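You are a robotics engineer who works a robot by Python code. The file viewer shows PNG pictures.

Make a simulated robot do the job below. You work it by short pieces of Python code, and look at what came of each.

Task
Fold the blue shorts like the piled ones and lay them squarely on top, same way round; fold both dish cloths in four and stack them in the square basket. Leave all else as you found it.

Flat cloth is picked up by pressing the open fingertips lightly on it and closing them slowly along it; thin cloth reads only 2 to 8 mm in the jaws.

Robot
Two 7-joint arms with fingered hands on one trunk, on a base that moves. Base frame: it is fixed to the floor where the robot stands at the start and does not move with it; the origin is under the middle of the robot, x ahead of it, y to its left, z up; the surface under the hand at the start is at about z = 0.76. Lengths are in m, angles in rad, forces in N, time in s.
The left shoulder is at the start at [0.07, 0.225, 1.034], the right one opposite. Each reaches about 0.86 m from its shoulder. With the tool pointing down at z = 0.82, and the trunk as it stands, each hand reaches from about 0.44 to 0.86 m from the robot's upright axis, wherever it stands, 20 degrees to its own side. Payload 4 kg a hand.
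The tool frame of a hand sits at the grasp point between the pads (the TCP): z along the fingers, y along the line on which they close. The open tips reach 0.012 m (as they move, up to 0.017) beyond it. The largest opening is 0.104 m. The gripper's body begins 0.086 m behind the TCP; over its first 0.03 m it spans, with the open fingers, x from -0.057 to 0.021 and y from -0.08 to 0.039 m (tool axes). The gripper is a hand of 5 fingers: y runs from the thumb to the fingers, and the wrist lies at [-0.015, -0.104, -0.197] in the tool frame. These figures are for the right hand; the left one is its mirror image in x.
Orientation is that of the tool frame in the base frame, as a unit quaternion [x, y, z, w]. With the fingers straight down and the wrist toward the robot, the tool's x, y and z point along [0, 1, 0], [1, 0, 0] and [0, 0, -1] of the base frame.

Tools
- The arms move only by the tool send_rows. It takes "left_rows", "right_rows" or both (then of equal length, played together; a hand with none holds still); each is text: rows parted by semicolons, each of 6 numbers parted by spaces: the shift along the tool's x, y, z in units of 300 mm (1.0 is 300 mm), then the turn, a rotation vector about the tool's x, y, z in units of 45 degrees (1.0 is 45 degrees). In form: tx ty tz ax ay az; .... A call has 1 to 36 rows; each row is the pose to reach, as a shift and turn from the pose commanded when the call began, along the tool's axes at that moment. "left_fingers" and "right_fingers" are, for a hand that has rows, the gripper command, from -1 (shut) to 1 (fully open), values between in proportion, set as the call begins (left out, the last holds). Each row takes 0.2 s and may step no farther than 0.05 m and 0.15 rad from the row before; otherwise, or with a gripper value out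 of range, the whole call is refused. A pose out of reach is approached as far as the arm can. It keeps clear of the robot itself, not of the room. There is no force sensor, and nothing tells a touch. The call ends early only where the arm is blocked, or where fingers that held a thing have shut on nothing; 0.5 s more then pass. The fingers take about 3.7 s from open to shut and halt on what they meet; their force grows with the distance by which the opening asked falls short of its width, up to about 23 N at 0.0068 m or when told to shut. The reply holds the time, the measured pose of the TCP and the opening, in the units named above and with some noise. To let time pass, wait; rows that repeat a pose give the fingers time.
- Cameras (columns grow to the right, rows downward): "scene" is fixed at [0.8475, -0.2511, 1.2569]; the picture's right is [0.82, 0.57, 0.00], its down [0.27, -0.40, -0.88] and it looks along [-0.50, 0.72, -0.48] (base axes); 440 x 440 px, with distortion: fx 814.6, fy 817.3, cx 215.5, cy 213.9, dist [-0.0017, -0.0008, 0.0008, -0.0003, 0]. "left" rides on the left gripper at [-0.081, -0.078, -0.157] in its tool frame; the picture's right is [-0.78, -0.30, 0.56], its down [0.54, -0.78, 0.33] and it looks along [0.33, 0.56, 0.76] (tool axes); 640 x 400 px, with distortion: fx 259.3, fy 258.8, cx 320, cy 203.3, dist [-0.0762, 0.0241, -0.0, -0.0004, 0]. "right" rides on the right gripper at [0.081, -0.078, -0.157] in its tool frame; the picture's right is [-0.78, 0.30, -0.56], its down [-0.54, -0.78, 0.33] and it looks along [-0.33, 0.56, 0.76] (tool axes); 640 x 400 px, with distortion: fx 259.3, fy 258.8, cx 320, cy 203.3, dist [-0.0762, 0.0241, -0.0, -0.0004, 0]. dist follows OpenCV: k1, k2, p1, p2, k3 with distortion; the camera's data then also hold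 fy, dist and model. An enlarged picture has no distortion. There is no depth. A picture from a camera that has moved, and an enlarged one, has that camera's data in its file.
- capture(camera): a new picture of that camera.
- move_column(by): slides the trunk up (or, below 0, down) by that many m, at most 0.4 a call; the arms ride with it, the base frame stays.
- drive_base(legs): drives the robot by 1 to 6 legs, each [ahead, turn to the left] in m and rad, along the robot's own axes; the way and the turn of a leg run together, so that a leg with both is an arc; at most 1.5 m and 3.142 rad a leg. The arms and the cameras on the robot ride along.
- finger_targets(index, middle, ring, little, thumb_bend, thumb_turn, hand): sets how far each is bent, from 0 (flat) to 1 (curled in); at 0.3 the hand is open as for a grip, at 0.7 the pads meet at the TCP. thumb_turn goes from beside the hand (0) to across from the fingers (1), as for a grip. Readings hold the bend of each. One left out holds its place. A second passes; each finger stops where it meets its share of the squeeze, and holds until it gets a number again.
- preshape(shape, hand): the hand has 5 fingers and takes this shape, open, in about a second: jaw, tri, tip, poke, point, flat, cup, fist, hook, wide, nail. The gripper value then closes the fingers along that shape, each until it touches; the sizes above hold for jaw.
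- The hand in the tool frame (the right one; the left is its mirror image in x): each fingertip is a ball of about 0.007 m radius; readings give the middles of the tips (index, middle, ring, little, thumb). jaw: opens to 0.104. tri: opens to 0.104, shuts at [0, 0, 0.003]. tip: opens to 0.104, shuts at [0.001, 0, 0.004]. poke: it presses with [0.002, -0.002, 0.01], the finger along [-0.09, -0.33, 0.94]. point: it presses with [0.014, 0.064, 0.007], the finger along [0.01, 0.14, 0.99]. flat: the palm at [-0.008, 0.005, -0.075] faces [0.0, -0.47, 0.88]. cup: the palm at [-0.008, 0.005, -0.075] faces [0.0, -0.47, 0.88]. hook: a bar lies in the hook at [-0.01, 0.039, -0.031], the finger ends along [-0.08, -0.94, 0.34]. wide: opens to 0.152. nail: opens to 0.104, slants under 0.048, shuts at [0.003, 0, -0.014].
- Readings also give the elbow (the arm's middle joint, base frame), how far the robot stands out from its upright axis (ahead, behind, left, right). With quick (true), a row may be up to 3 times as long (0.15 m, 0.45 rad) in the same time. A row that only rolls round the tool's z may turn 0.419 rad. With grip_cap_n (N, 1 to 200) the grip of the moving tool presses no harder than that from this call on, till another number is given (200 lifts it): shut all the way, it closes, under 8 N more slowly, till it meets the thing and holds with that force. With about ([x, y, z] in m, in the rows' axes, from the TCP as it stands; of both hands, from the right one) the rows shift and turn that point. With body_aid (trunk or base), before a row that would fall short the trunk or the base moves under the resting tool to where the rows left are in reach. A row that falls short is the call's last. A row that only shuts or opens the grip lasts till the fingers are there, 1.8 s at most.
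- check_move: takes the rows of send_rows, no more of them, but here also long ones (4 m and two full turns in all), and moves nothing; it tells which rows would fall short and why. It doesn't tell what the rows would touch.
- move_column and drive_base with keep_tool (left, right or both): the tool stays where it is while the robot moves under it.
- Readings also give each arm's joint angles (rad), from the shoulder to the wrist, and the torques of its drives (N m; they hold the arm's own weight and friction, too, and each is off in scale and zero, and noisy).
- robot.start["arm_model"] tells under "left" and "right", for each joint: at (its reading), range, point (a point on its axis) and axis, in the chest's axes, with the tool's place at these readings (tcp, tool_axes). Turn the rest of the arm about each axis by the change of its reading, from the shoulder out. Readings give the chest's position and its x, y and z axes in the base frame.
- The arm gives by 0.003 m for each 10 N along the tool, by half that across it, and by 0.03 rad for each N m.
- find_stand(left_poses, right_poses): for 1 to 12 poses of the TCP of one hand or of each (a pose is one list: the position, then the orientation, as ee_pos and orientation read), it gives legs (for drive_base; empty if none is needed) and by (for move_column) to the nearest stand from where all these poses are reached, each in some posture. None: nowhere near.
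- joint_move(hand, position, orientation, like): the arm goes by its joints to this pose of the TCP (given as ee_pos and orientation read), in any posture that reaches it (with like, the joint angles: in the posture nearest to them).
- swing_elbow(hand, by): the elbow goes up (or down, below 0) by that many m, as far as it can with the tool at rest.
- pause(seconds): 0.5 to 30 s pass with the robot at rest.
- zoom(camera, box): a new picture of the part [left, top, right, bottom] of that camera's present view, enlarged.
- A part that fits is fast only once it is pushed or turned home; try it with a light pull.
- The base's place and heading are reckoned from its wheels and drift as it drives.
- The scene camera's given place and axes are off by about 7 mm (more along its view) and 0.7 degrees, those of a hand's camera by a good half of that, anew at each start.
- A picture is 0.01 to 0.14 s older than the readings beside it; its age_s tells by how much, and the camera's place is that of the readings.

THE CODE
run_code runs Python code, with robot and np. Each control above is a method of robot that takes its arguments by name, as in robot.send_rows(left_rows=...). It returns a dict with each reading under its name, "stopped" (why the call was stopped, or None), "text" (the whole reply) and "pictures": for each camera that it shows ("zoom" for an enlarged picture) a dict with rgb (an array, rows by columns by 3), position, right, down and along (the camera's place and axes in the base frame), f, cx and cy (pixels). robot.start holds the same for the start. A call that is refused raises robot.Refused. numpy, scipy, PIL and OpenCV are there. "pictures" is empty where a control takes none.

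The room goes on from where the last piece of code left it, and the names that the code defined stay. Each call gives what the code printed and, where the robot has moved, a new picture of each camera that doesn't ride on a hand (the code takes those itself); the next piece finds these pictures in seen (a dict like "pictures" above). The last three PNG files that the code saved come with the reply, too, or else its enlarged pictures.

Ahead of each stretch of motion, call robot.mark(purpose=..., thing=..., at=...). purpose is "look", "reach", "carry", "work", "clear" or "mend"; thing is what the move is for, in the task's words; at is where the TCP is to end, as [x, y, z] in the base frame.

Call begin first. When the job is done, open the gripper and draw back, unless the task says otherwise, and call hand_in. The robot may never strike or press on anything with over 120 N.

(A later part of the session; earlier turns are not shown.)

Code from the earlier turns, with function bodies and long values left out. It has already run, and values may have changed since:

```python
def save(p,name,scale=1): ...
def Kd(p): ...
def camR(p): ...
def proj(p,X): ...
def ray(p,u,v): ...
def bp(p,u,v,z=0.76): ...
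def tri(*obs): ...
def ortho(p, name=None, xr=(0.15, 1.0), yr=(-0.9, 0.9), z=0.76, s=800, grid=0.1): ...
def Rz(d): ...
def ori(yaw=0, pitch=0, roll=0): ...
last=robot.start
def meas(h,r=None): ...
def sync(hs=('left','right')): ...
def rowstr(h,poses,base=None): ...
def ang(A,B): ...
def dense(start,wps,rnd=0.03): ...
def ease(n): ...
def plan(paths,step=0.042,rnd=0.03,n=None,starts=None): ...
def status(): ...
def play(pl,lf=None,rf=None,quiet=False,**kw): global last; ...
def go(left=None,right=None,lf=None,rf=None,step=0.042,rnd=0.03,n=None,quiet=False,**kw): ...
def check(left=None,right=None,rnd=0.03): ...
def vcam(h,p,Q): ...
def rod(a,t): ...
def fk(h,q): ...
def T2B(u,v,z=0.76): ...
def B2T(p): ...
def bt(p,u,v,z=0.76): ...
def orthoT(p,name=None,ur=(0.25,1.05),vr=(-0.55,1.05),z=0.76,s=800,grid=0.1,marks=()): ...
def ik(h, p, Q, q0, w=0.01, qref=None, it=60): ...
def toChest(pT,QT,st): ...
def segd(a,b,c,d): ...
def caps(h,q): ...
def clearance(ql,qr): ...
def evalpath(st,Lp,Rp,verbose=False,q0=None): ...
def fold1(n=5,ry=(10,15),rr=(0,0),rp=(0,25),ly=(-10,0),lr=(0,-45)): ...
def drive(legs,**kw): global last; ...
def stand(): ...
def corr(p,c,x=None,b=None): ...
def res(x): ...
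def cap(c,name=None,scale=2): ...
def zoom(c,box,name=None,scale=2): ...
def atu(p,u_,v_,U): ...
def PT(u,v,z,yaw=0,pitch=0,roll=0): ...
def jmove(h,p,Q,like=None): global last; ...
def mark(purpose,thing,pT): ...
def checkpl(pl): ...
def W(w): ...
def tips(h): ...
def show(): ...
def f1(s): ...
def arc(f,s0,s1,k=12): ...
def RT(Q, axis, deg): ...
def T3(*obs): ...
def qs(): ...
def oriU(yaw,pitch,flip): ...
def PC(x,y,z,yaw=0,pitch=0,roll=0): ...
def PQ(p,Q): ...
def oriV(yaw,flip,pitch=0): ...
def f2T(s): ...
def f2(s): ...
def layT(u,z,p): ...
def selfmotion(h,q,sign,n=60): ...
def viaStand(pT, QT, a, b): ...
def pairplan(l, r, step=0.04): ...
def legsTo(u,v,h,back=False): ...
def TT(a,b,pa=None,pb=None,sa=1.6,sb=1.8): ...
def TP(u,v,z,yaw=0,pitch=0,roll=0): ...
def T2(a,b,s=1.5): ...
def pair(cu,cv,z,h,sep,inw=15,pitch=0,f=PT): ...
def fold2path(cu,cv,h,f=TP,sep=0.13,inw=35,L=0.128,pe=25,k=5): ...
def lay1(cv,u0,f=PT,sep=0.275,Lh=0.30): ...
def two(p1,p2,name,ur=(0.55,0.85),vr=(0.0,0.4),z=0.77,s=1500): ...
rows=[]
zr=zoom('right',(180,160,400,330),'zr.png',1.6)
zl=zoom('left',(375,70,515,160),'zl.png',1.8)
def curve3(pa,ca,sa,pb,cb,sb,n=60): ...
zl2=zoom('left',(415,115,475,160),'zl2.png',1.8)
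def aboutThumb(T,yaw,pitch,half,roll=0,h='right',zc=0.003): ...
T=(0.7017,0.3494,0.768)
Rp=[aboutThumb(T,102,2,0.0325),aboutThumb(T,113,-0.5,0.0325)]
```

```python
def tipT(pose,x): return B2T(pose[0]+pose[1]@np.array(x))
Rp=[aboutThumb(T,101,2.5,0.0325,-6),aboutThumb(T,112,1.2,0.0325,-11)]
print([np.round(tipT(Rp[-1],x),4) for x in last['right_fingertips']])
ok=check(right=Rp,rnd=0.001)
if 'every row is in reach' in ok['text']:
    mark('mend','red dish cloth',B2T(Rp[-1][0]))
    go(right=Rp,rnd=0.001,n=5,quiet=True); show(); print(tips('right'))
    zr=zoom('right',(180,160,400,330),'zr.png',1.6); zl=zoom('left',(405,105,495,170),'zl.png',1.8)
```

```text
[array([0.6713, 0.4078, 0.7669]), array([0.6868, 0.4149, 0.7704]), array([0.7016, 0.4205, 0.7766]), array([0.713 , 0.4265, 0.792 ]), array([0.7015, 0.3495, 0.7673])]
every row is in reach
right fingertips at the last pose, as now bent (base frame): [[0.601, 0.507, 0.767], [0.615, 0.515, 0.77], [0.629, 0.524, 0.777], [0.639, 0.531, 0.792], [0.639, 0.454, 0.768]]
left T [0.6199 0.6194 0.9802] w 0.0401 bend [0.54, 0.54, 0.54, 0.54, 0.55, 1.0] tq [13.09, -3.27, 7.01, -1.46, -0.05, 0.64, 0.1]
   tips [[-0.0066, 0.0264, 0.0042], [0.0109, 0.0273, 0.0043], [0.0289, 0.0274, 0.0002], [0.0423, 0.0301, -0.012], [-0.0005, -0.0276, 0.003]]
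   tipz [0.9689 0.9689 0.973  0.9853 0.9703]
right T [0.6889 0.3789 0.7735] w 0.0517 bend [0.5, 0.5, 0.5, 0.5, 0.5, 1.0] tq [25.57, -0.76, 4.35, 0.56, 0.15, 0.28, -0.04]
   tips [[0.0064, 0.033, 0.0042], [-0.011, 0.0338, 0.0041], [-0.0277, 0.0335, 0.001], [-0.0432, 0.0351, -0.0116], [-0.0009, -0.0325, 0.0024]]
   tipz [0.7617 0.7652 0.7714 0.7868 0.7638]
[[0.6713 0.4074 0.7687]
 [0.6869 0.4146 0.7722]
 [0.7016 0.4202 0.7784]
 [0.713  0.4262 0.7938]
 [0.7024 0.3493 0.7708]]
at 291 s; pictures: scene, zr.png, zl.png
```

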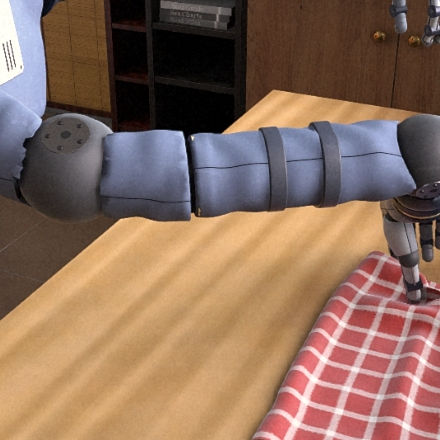

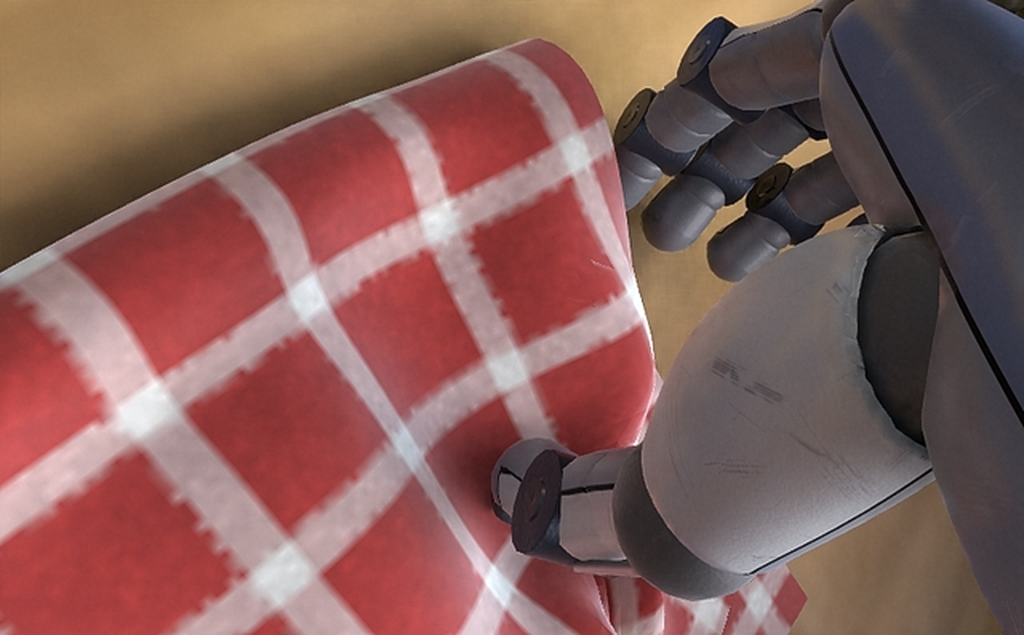

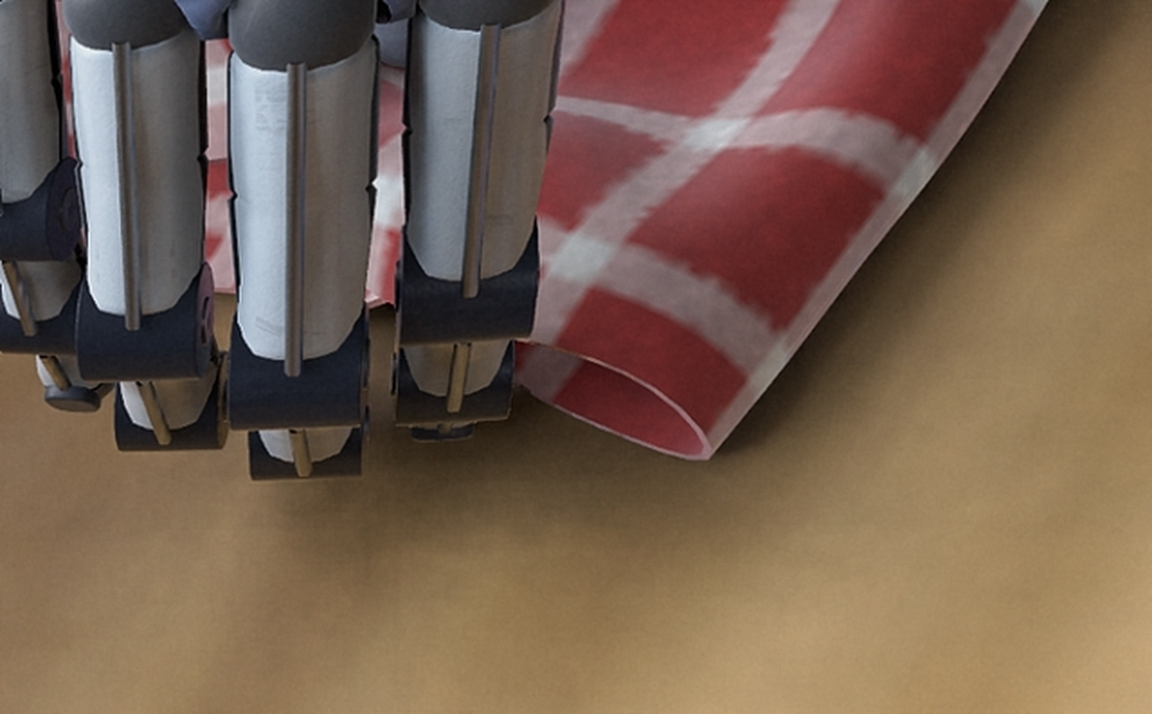

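```python
mark('mend','red dish cloth',(0.699,0.356,0.772))
rows=[aboutThumb((0.7017,0.3494,0.7688),112,1.2,0.0325-0.0255*min(1,k/9),-11) for k in range(1,11)]
play({'right':rows},rf=-1,grip_cap_n=12,quiet=True); show()
zr=zoom('right',(180,160,400,330),'zr.png',1.6); zl=zoom('left',(385,75,515,165),'zl.png',1.8)
```

```text
left T [0.62   0.6191 0.9801] w 0.0401 bend [0.54, 0.54, 0.54, 0.54, 0.55, 1.0] tq [13.24, -2.85, 6.82, -1.56, -0.08, 0.63, 0.11]
   tips [[-0.0066, 0.0264, 0.0042], [0.0109, 0.0273, 0.0043], [0.0289, 0.0274, 0.0002], [0.0423, 0.0301, -0.012], [-0.0005, -0.0276, 0.003]]
   tipz [0.9688 0.9688 0.9729 0.9852 0.9702]
right T [0.6987 0.3562 0.7749] w 0.0 bend [0.66, 0.7, 0.72, 0.72, 0.7, 1.0] tq [24.31, 0.07, 3.18, 1.61, 0.01, -0.03, 0.08]
   tips [[0.0065, 0.0072, 0.0046], [-0.0105, 0.0029, 0.006], [-0.028, -0.0009, 0.0006], [-0.0432, 0.0013, -0.0122], [-0.0006, -0.0123, 0.0051]]
   tipz [0.7623 0.7642 0.7728 0.7884 0.7627]
at 294 s; pictures: scene, zr.png, zl.png
```

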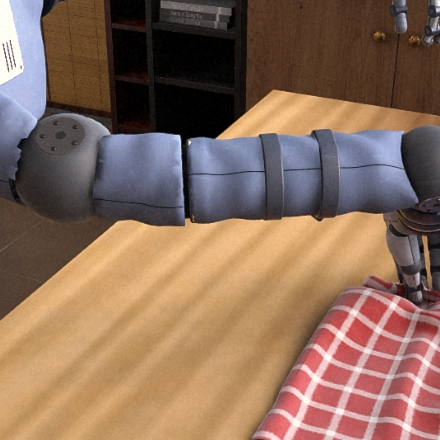

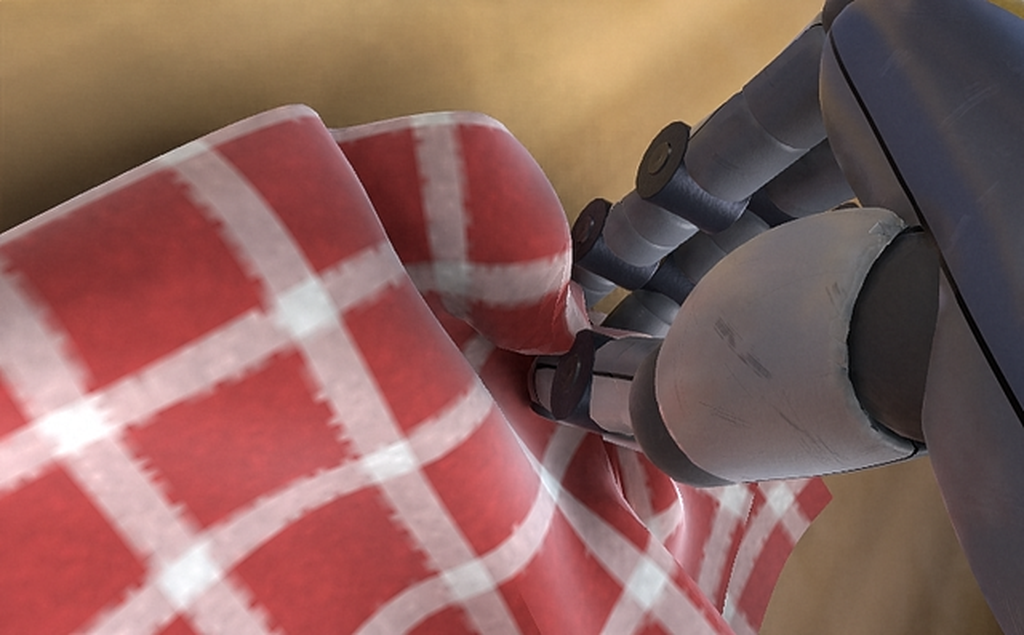

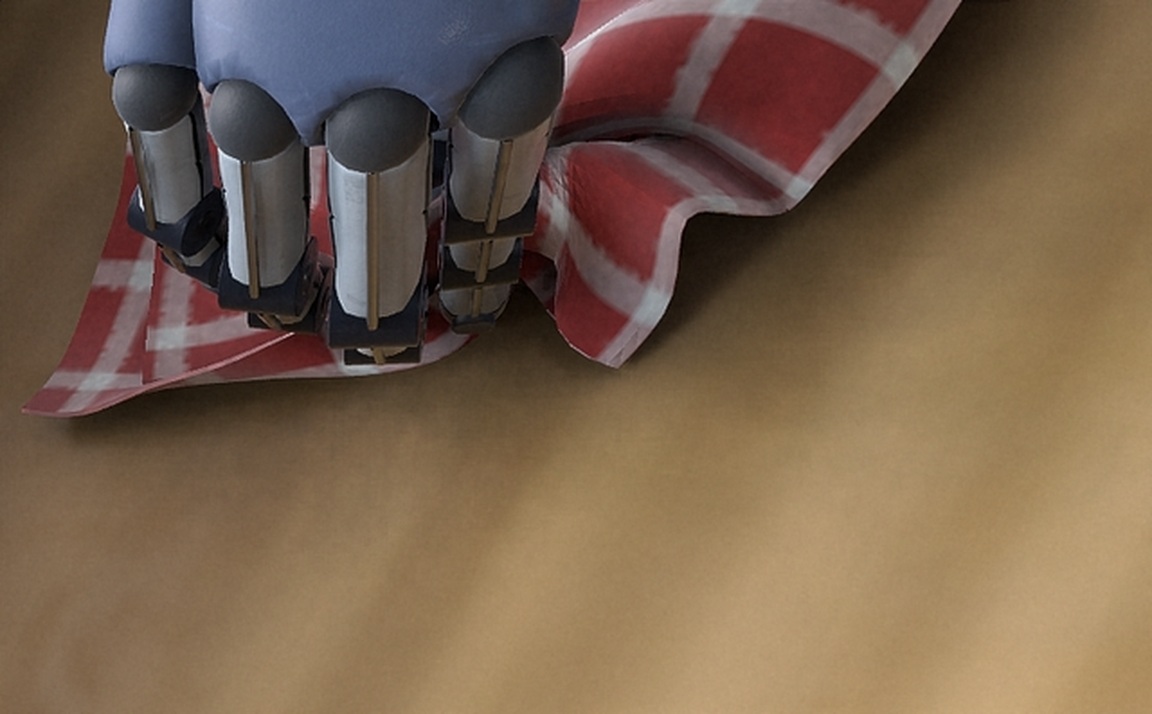

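```python
mark('work','red dish cloth',(0.698,0.345,0.83))
go(right=[PT(0.698,0.357,0.795,108,1,-9),PT(0.698,0.345,0.83,98,3,-4)],step=0.02,quiet=True); show()
zr=cap('right','r.png',1.5); zl=zoom('left',(365,45,525,160),'zl.png',1.8); zs=zoom('scene',(280,180,440,340),'zs.png',2)
```

```text
left T [0.6205 0.6192 0.9799] w 0.0401 bend [0.54, 0.54, 0.54, 0.54, 0.55, 1.0] tq [13.5, -3.09, 6.92, -1.29, 0.02, 0.6, 0.04]
   tips [[-0.0066, 0.0264, 0.0042], [0.0109, 0.0273, 0.0043], [0.0289, 0.0274, 0.0002], [0.0423, 0.0301, -0.012], [-0.0005, -0.0276, 0.003]]
   tipz [0.9686 0.9686 0.9727 0.985  0.97  ]
right T [0.6988 0.3437 0.8299] w 0.0 bend [0.69, 0.7, 0.72, 0.72, 0.7, 1.0] tq [29.05, -0.98, 6.39, 1.57, 0.66, 0.54, 0.19]
   tips [[0.0051, 0.0027, 0.0038], [-0.0109, 0.0032, 0.0045], [-0.028, -0.0009, 0.0006], [-0.0432, 0.0013, -0.0122], [-0.0008, -0.0109, 0.004]]
   tipz [0.8189 0.8194 0.8242 0.8382 0.8184]
at 296 s; pictures: scene, r.png, zl.png, zs.png
```

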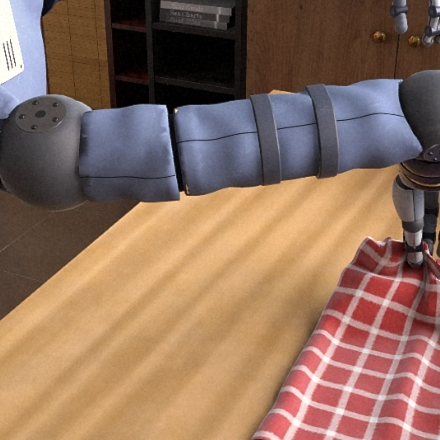

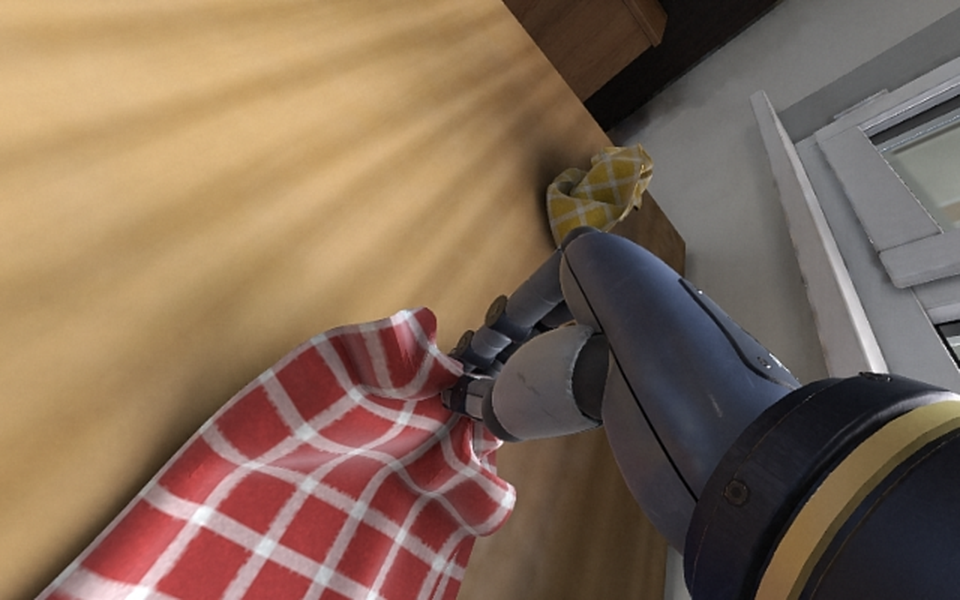

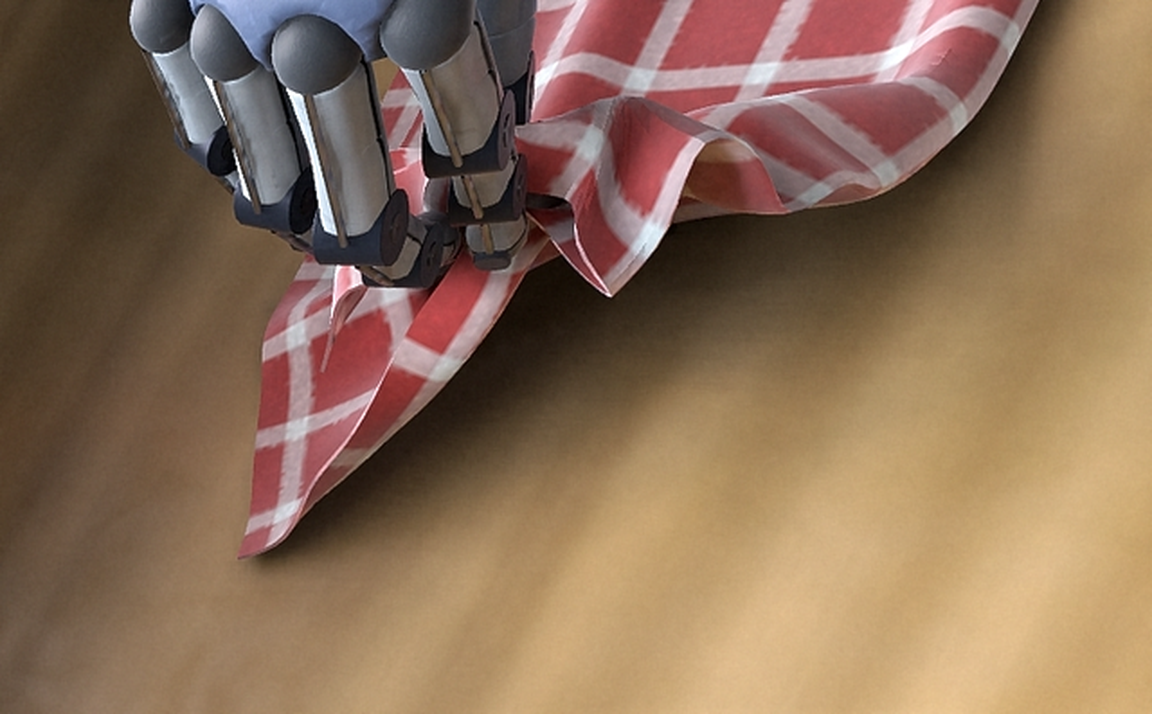

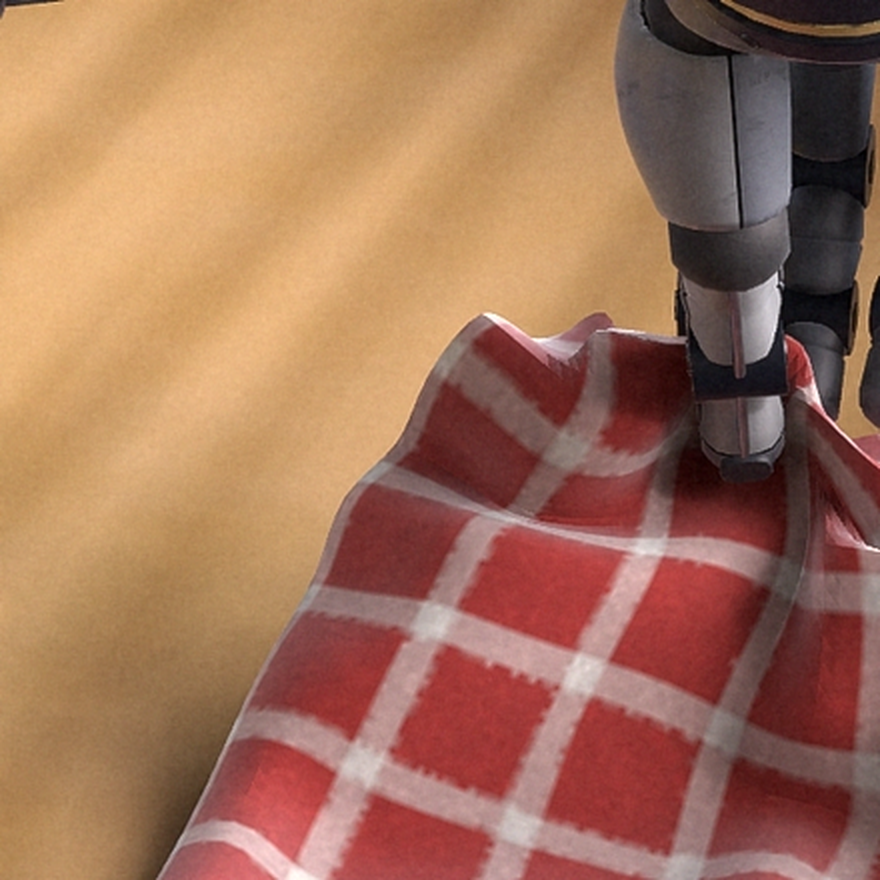

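```python
Rp=[PT(0.70,0.31,0.866,92,15),PT(0.701,0.26,0.884,90,28),PT(0.702,0.205,0.876,90,40),PT(0.703,0.17,0.852,90,47)]
Lp=[PT(0.63,0.58,0.975,-40),PT(0.64,0.53,0.96,-48),PT(0.65,0.47,0.945,-55),PT(0.66,0.42,0.93,-60)]
print(evalpath(stand(),[TP(0.66,0.42,0.93,-60)]*2+[TP(0.69,0.23,0.775,-60)],[TP(0.703,0.17,0.852,90,47),TP(0.703,0.12,0.80,90,52),TP(0.703,0.06,0.79,90,30)],True,qs()))
pl=pairplan(Lp,Rp,0.028); ok=checkpl(pl)
if 'every row is in reach' in ok['text']:
    mark('work','red dish cloth',(0.703,0.17,0.852))
    play(pl,quiet=True)
    p1=cap('left','l.png',1.5); p2=cap('right','r.png',1.5); two(p1,p2,'o.png',(0.55,0.85),(0.0,0.42),0.767)
```

```text
[ 1.66  0.59 -1.42  1.4   1.75 -1.15 -0.23] [ 1.25  0.31 -0.54  0.28  2.06 -1.74 -1.67] 0.000 0.000 clr 0.209 0.300
[ 1.6   0.58 -1.32  1.4   1.69 -1.2  -0.22] [ 1.16  0.38 -0.5   0.24  2.11 -1.79 -1.79] 0.000 0.027 clr 0.267 0.303
[ 1.37  0.04 -1.39  0.95  1.42 -0.96 -0.19] [ 1.3   0.44 -0.8   0.19  2.   -1.77 -1.82] 0.000 0.021 clr 0.105 0.260
[0.027 0.105 0.26  0.193]
every row is in reach
left fingertips at the last pose, as now bent (base frame): [[0.6, 0.491, 0.926], [0.613, 0.502, 0.926], [0.627, 0.512, 0.93], [0.64, 0.52, 0.942], [0.57, 0.538, 0.927]]
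right fingertips at the last pose, as now bent (base frame): [[0.663, 0.28, 0.851], [0.679, 0.284, 0.85], [0.696, 0.281, 0.85], [0.712, 0.275, 0.86], [0.67, 0.272, 0.841]]
at 299 s; pictures: scene, l.png, r.png, o.png
```

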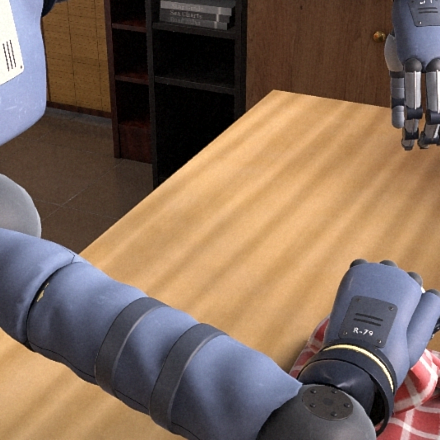

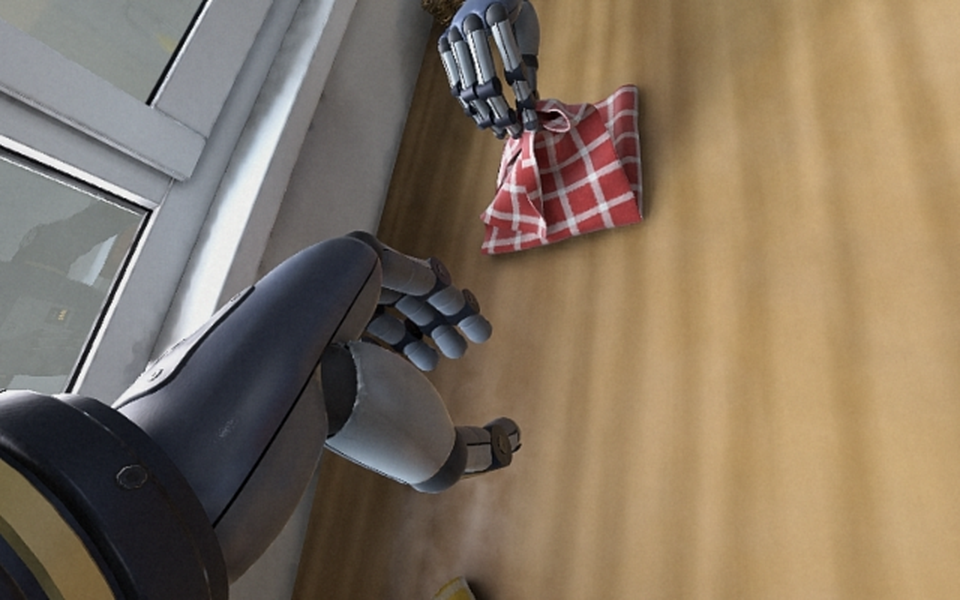

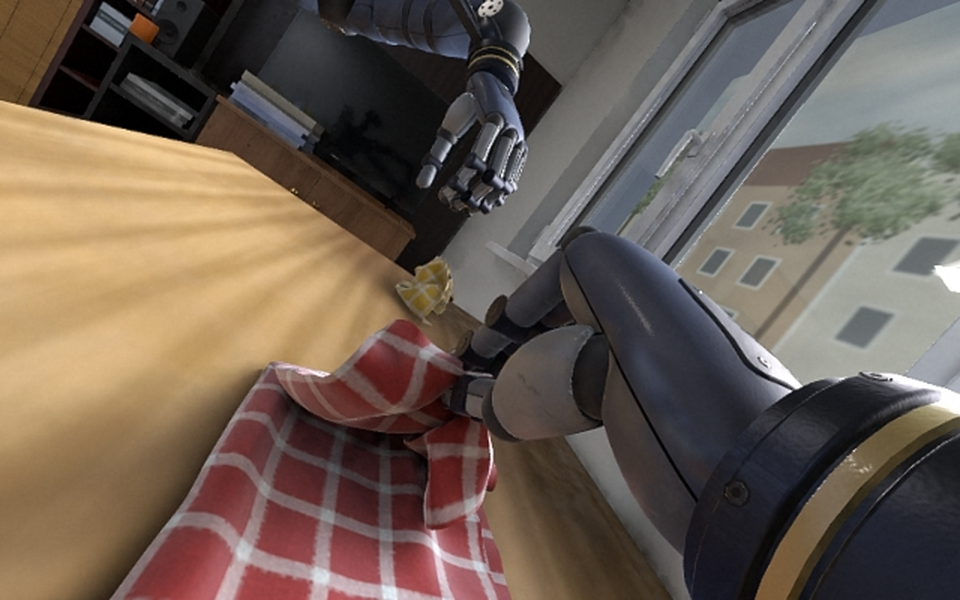

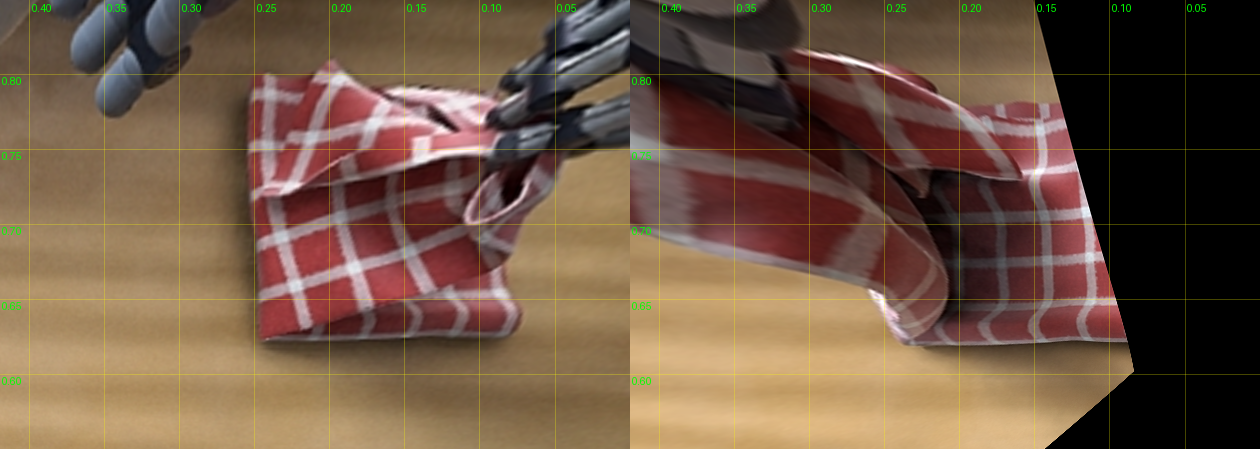

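```python
zl=zoom('left',(300,40,450,180),'zl.png',1.8); zr=zoom('right',(160,190,380,380),'zr.png',1.8); zs=zoom('scene',(280,280,440,440),'zs.png',2); status()
```

```text
left [0.5879 0.5163 0.9299] err mm [ 0.8 -0.8 -0.1] ang 0.006 w 0.0401 q [1.782, 0.586, -1.609, 1.398, 1.88, -1.049, -0.258] elb [0.28, 0.782, 1.091]
right [0.6689 0.2757 0.8515] err mm [ 0.7 -1.  -0.5] ang 0.006 w 0.0 q [1.274, 0.339, -0.757, 0.265, 2.274, -1.717, -1.688] elb [0.41, 0.081, 0.954]
t 298.7 base [-0.0125, 0.3477, 0.144] chest [-0.0092, 0.3443, 1.0322] stopped None
at 299 s; pictures: zl.png, zr.png, zs.png
```

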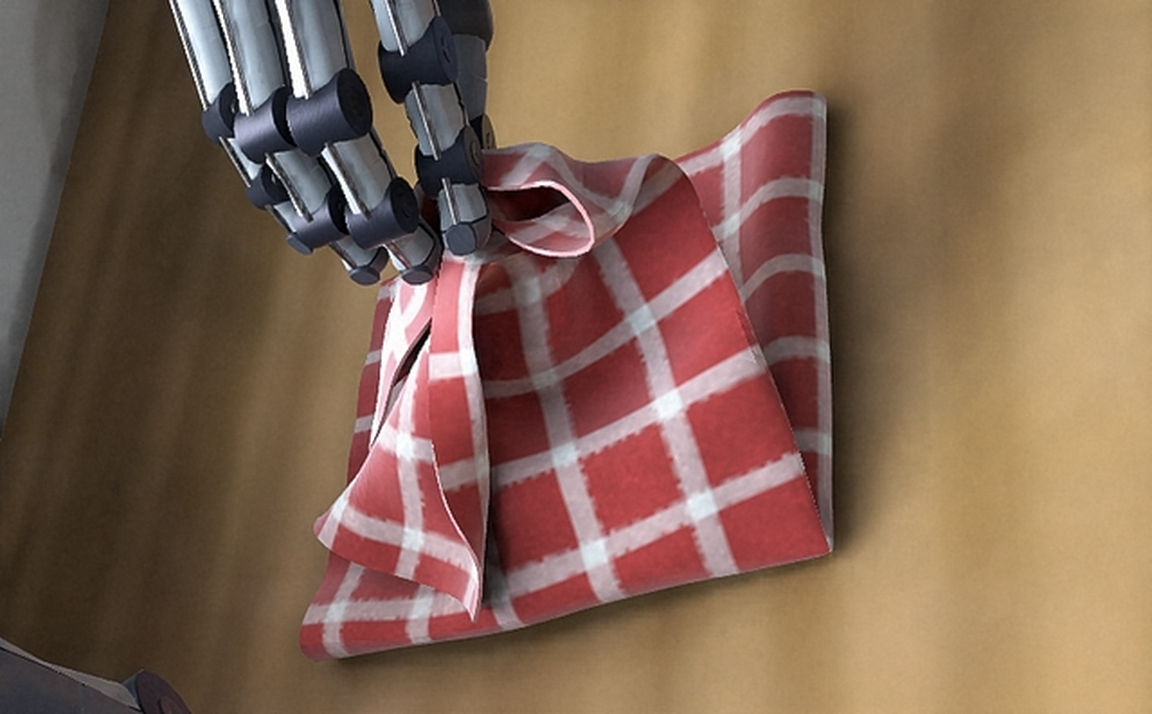

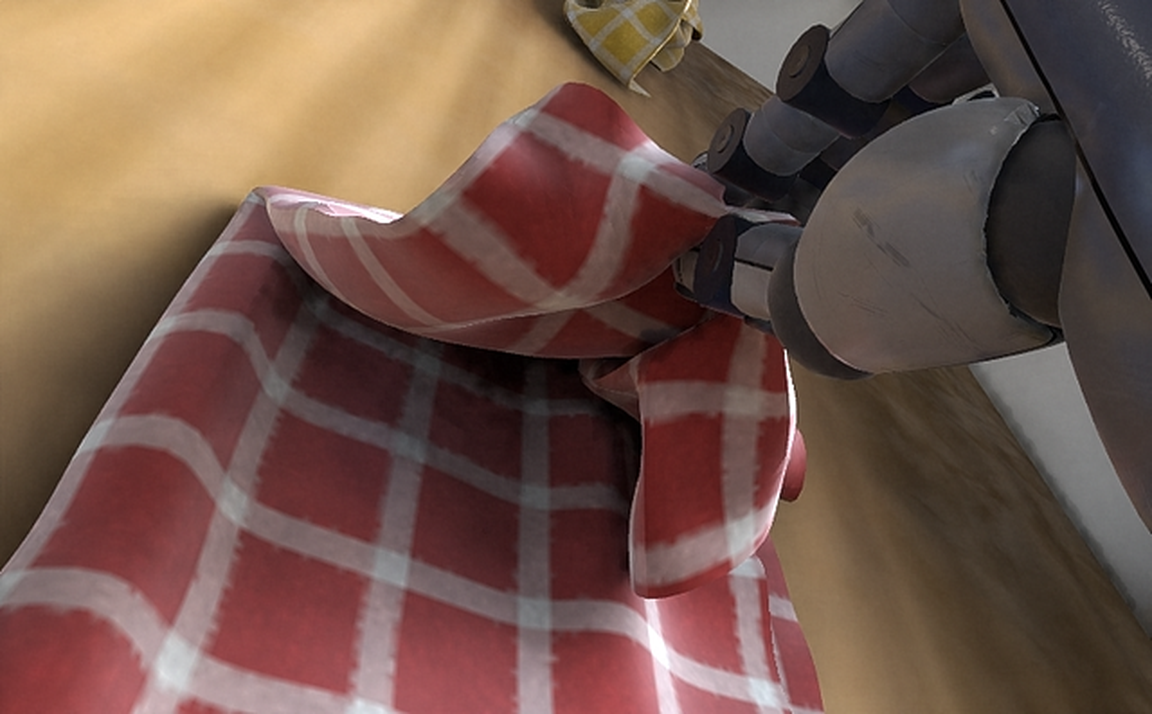

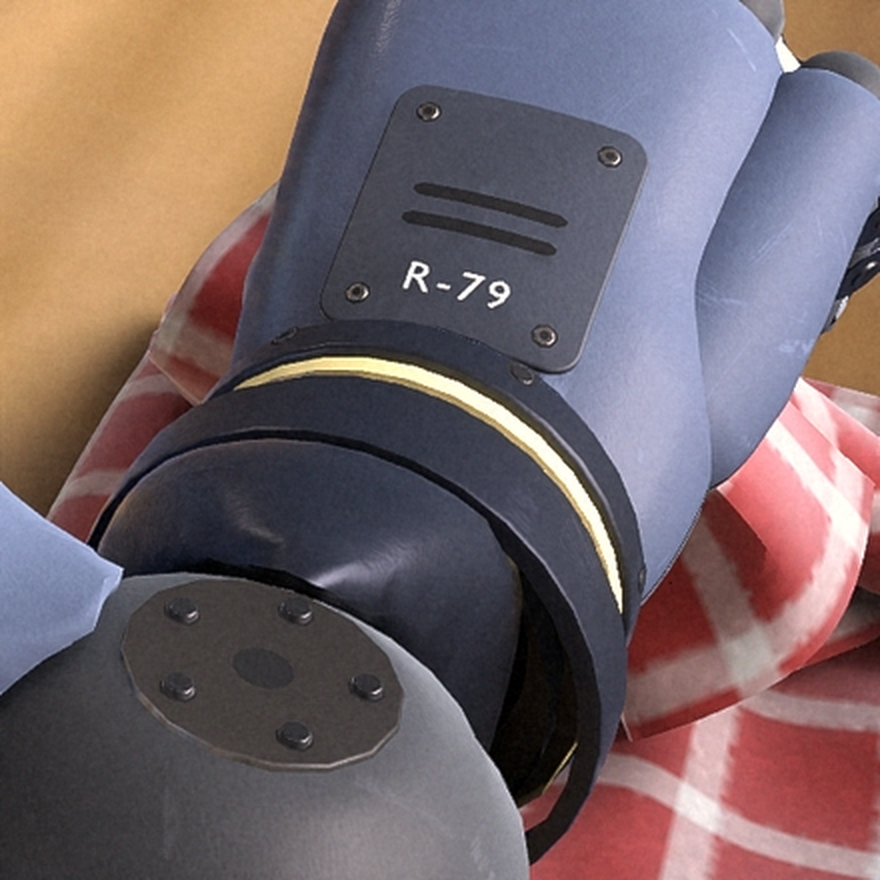

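```python
print('inner corner',T3((zr,640/1.8,598/1.8),(zs,625/2,738/2)),'cross',T3((zr,735/1.8,540/1.8),(zs,755/2,660/2)),'cross2',T3((zr,745/1.8,405/1.8),(zs,850/2,520/2)))
print('right end near',bt(zl,826/1.8,95/1.8,0.768),bt(zl,680/1.8,158/1.8,0.764),'crease near',bt(zl,832/1.8,550/1.8,0.768),T3((zl,832/1.8,550/1.8),(zr,255/1.8,190/1.8)),'far',bt(zl,305/1.8,655/1.8,0.77))
print('outer corner',[np.round(bt(zl,478/1.8,620/1.8,z),3) for z in (0.79,0.80,0.81)])
print('tube end',T3((zl,592/1.8,243/1.8),(zr,570/1.8,85/1.8)))
print('scene offset check',bt(zs,60/2,505/2,0.768),[np.round(bt(zr,x/1.8,y/1.8,0.768),3) for x,y in [(90,440),(0,575)]])
```

```text
inner corner (array([0.7232, 0.1491, 0.7828]), np.float64(0.0067)) cross (array([0.7398, 0.1602, 0.7952]), np.float64(0.0068)) cross2 (array([0.7467, 0.199 , 0.7995]), np.float64(0.0036))
right end near [0.6236 0.0829 0.768 ] [0.6713 0.0814 0.764 ] crease near [0.6217 0.2471 0.768 ] (array([0.6217, 0.2437, 0.7624]), np.float64(0.0012)) far [0.795  0.2506 0.77  ]
outer corner [array([0.717, 0.262, 0.79 ]), array([0.711, 0.268, 0.8  ]), array([0.705, 0.274, 0.81 ])]
tube end (array([0.662 , 0.1916, 0.8459]), np.float64(0.0007))
scene offset check [0.6185 0.192  0.768 ] [array([0.623, 0.142, 0.768]), array([0.623, 0.116, 0.768])]
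at 299 s; pictures: none, as the robot has not moved
```

```python
Rp=[PT(0.708,0.135,0.842,88,42),PT(0.695,0.118,0.818,88,44),PT(0.675,0.116,0.80,88,46)]
ok=check(right=Rp,rnd=0.01)
if 'every row is in reach' in ok['text']:
    mark('work','red dish cloth',(0.675,0.116,0.80))
    go(right=Rp,step=0.018,rnd=0.01)
    zl=zoom('left',(300,30,450,170),'zl.png',1.8); zr=cap('right','r.png',1.5); zs=zoom('scene',(280,280,440,440),'zs.png',2)
```

```text
every row is in reach
right fingertips at the last pose, as now bent (base frame): [[0.644, 0.223, 0.799], [0.66, 0.226, 0.798], [0.677, 0.222, 0.798], [0.693, 0.216, 0.808], [0.651, 0.214, 0.788]]
left [0.5879 0.5162 0.9295] err mm [ 0.8 -0.9 -0.5] ang 0.005 w 0.0401 q [1.78, 0.586, -1.609, 1.398, 1.878, -1.049, -0.257] elb [0.28, 0.782, 1.091]
right [0.6743 0.2382 0.837 ] err mm [25.4 19.2 37. ] ang 0.061 w 0.0 q [1.358, 0.318, -0.833, 0.044, 2.232, -1.791, -1.796] elb [0.416, 0.09, 0.978]
t 300.2 base [-0.0125, 0.3477, 0.144] chest [-0.0093, 0.3444, 1.0322] stopped None
at 300 s; pictures: scene, zl.png, r.png, zs.png
```

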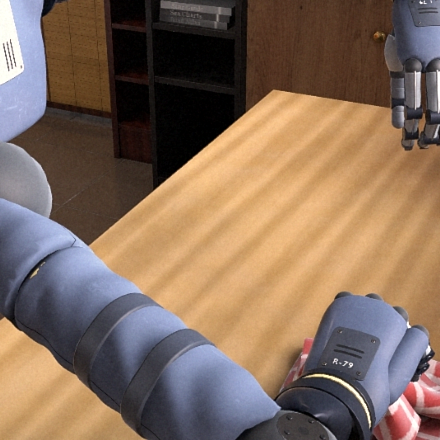

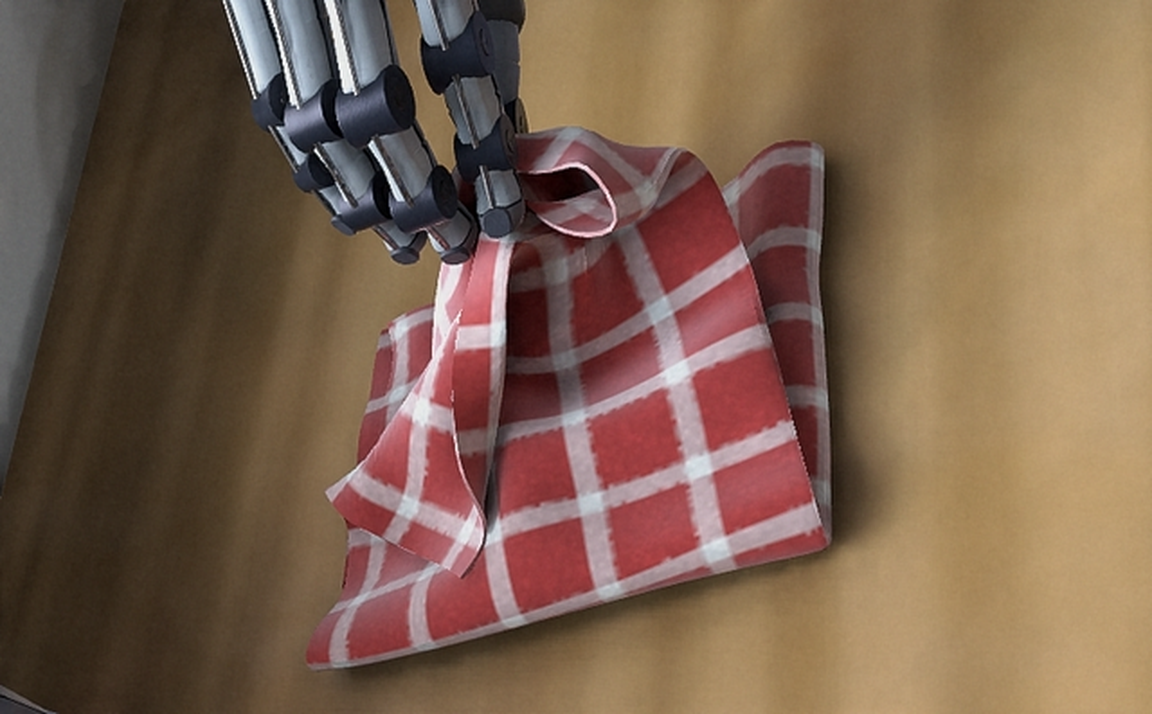

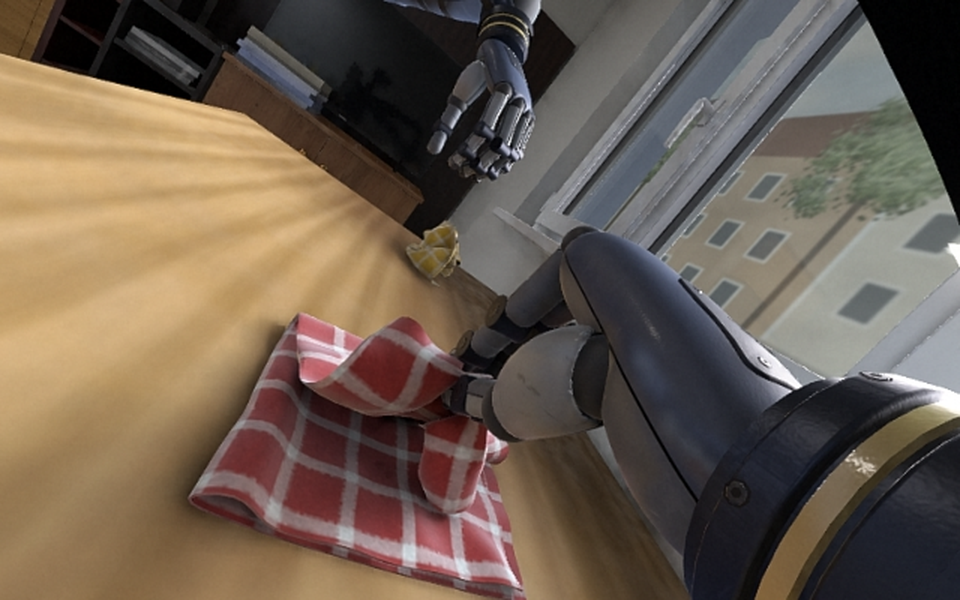

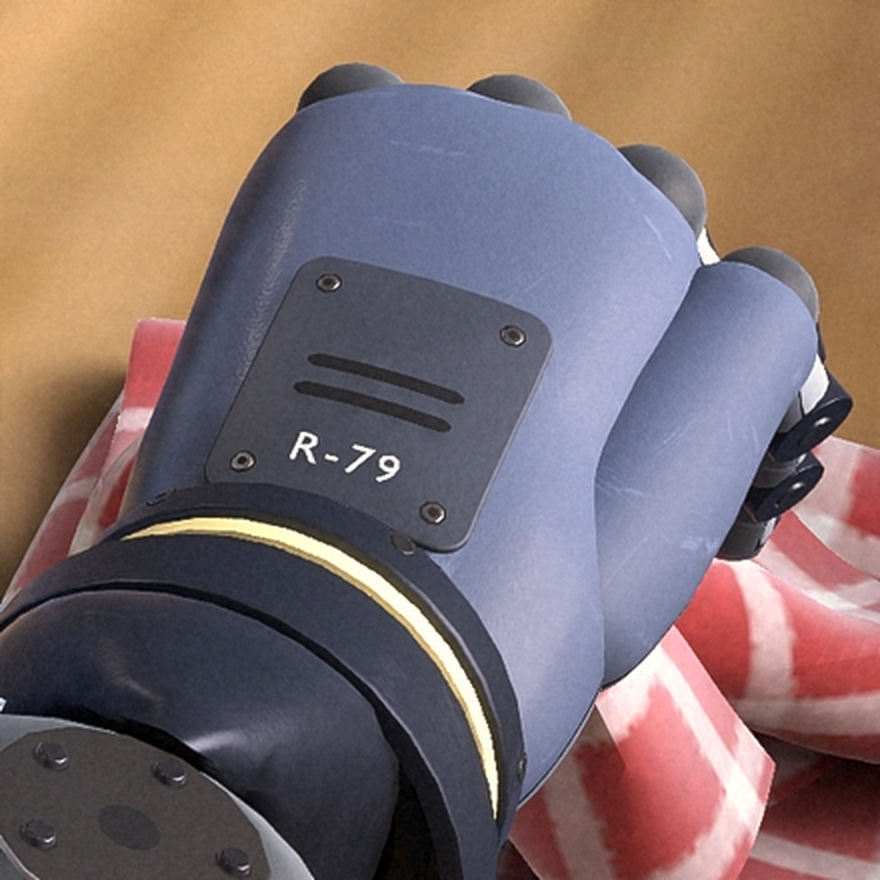

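```python
print(last['text'][:600]); sync(['right'])
mark('work','red dish cloth',(0.70,0.133,0.837))
drive([[0.07,0]],keep_tool='both'); show()
zl=zoom('left',(300,30,450,170),'zl.png',1.8); zr=zoom('right',(110,190,370,400),'zr.png',1.8)
```

```text
t: 300.2
left_ee_pos: [0.5879, 0.5162, 0.9295]
left_orientation: [0.943, 0.332, 0.002, -0.001]
left_grip_width: 0.0401
left_shape: jaw
left_bend: [0.54, 0.54, 0.54, 0.54, 0.55, 1.0]
left_fingertips: [[-0.0066, 0.0264, 0.0042], [0.0109, 0.0273, 0.0043], [0.0289, 0.0274, 0.0002], [0.0423, 0.0301, -0.012], [-0.0005, -0.0276, 0.003]]
left_joint angles: [1.78, 0.586, -1.609, 1.398, 1.878, -1.049, -0.257]
left_joint torques: [17.51, -0.19, 6.76, -1.39, 0.18, 0.59, 0.07]
left_elbow: [0.28, 0.782, 1.091]
right_ee_pos: [0.6743, 0.2382, 0.837]
right_orientation: [-0.054, 0.93, 0.362, -0.021]
right_grip_
left [0.5881 0.5164 0.9292] err mm [0. 0. 0.] ang 0.000 w 0.0401 q [1.782, 0.59, -1.609, 1.405, 1.878, -1.047, -0.253] elb [0.28, 0.783, 1.091]
right [0.675  0.2381 0.8363] err mm [0. 0. 0.] ang 0.000 w 0.0 q [1.365, 0.309, -0.836, 0.021, 2.231, -1.799, -1.805] elb [0.418, 0.092, 0.98]
t 300.9 base [-0.0085, 0.3401, 0.147] chest [-0.0078, 0.3445, 1.0322] stopped None
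stand (np.float64(0.0456), np.float64(0.3416), np.float64(-0.48), np.float64(-0.0013))
left T [0.6609 0.4192 0.9292] w 0.0401 bend [0.54, 0.54, 0.54, 0.54, 0.55, 1.0] tq [16.81, -0.17, 7.06, -1.07, 0.19, 0.55, 0.06]
   tips [[-0.0066, 0.0264, 0.0042], [0.0109, 0.0273, 0.0043], [0.0289, 0.0274, 0.0002], [0.0423, 0.0301, -0.012], [-0.0005, -0.0276, 0.003]]
   tipz [0.918  0.9179 0.9221 0.9344 0.9192]
right T [0.7037 0.1308 0.8363] w 0.0 bend [0.69, 0.71, 0.72, 0.72, 0.7, 1.0] tq [27.75, -0.35, 1.71, 2.58, 0.84, -0.34, 0.09]
   tips [[0.0051, 0.0027, 0.0038], [-0.0109, 0.0032, 0.0045], [-0.028, -0.0009, 0.0006], [-0.0432, 0.0013, -0.0122], [-0.0008, -0.0109, 0.004]]
   tipz [0.8283 0.8281 0.8282 0.8391 0.819 ]
at 301 s; pictures: scene, zl.png, zr.png
```

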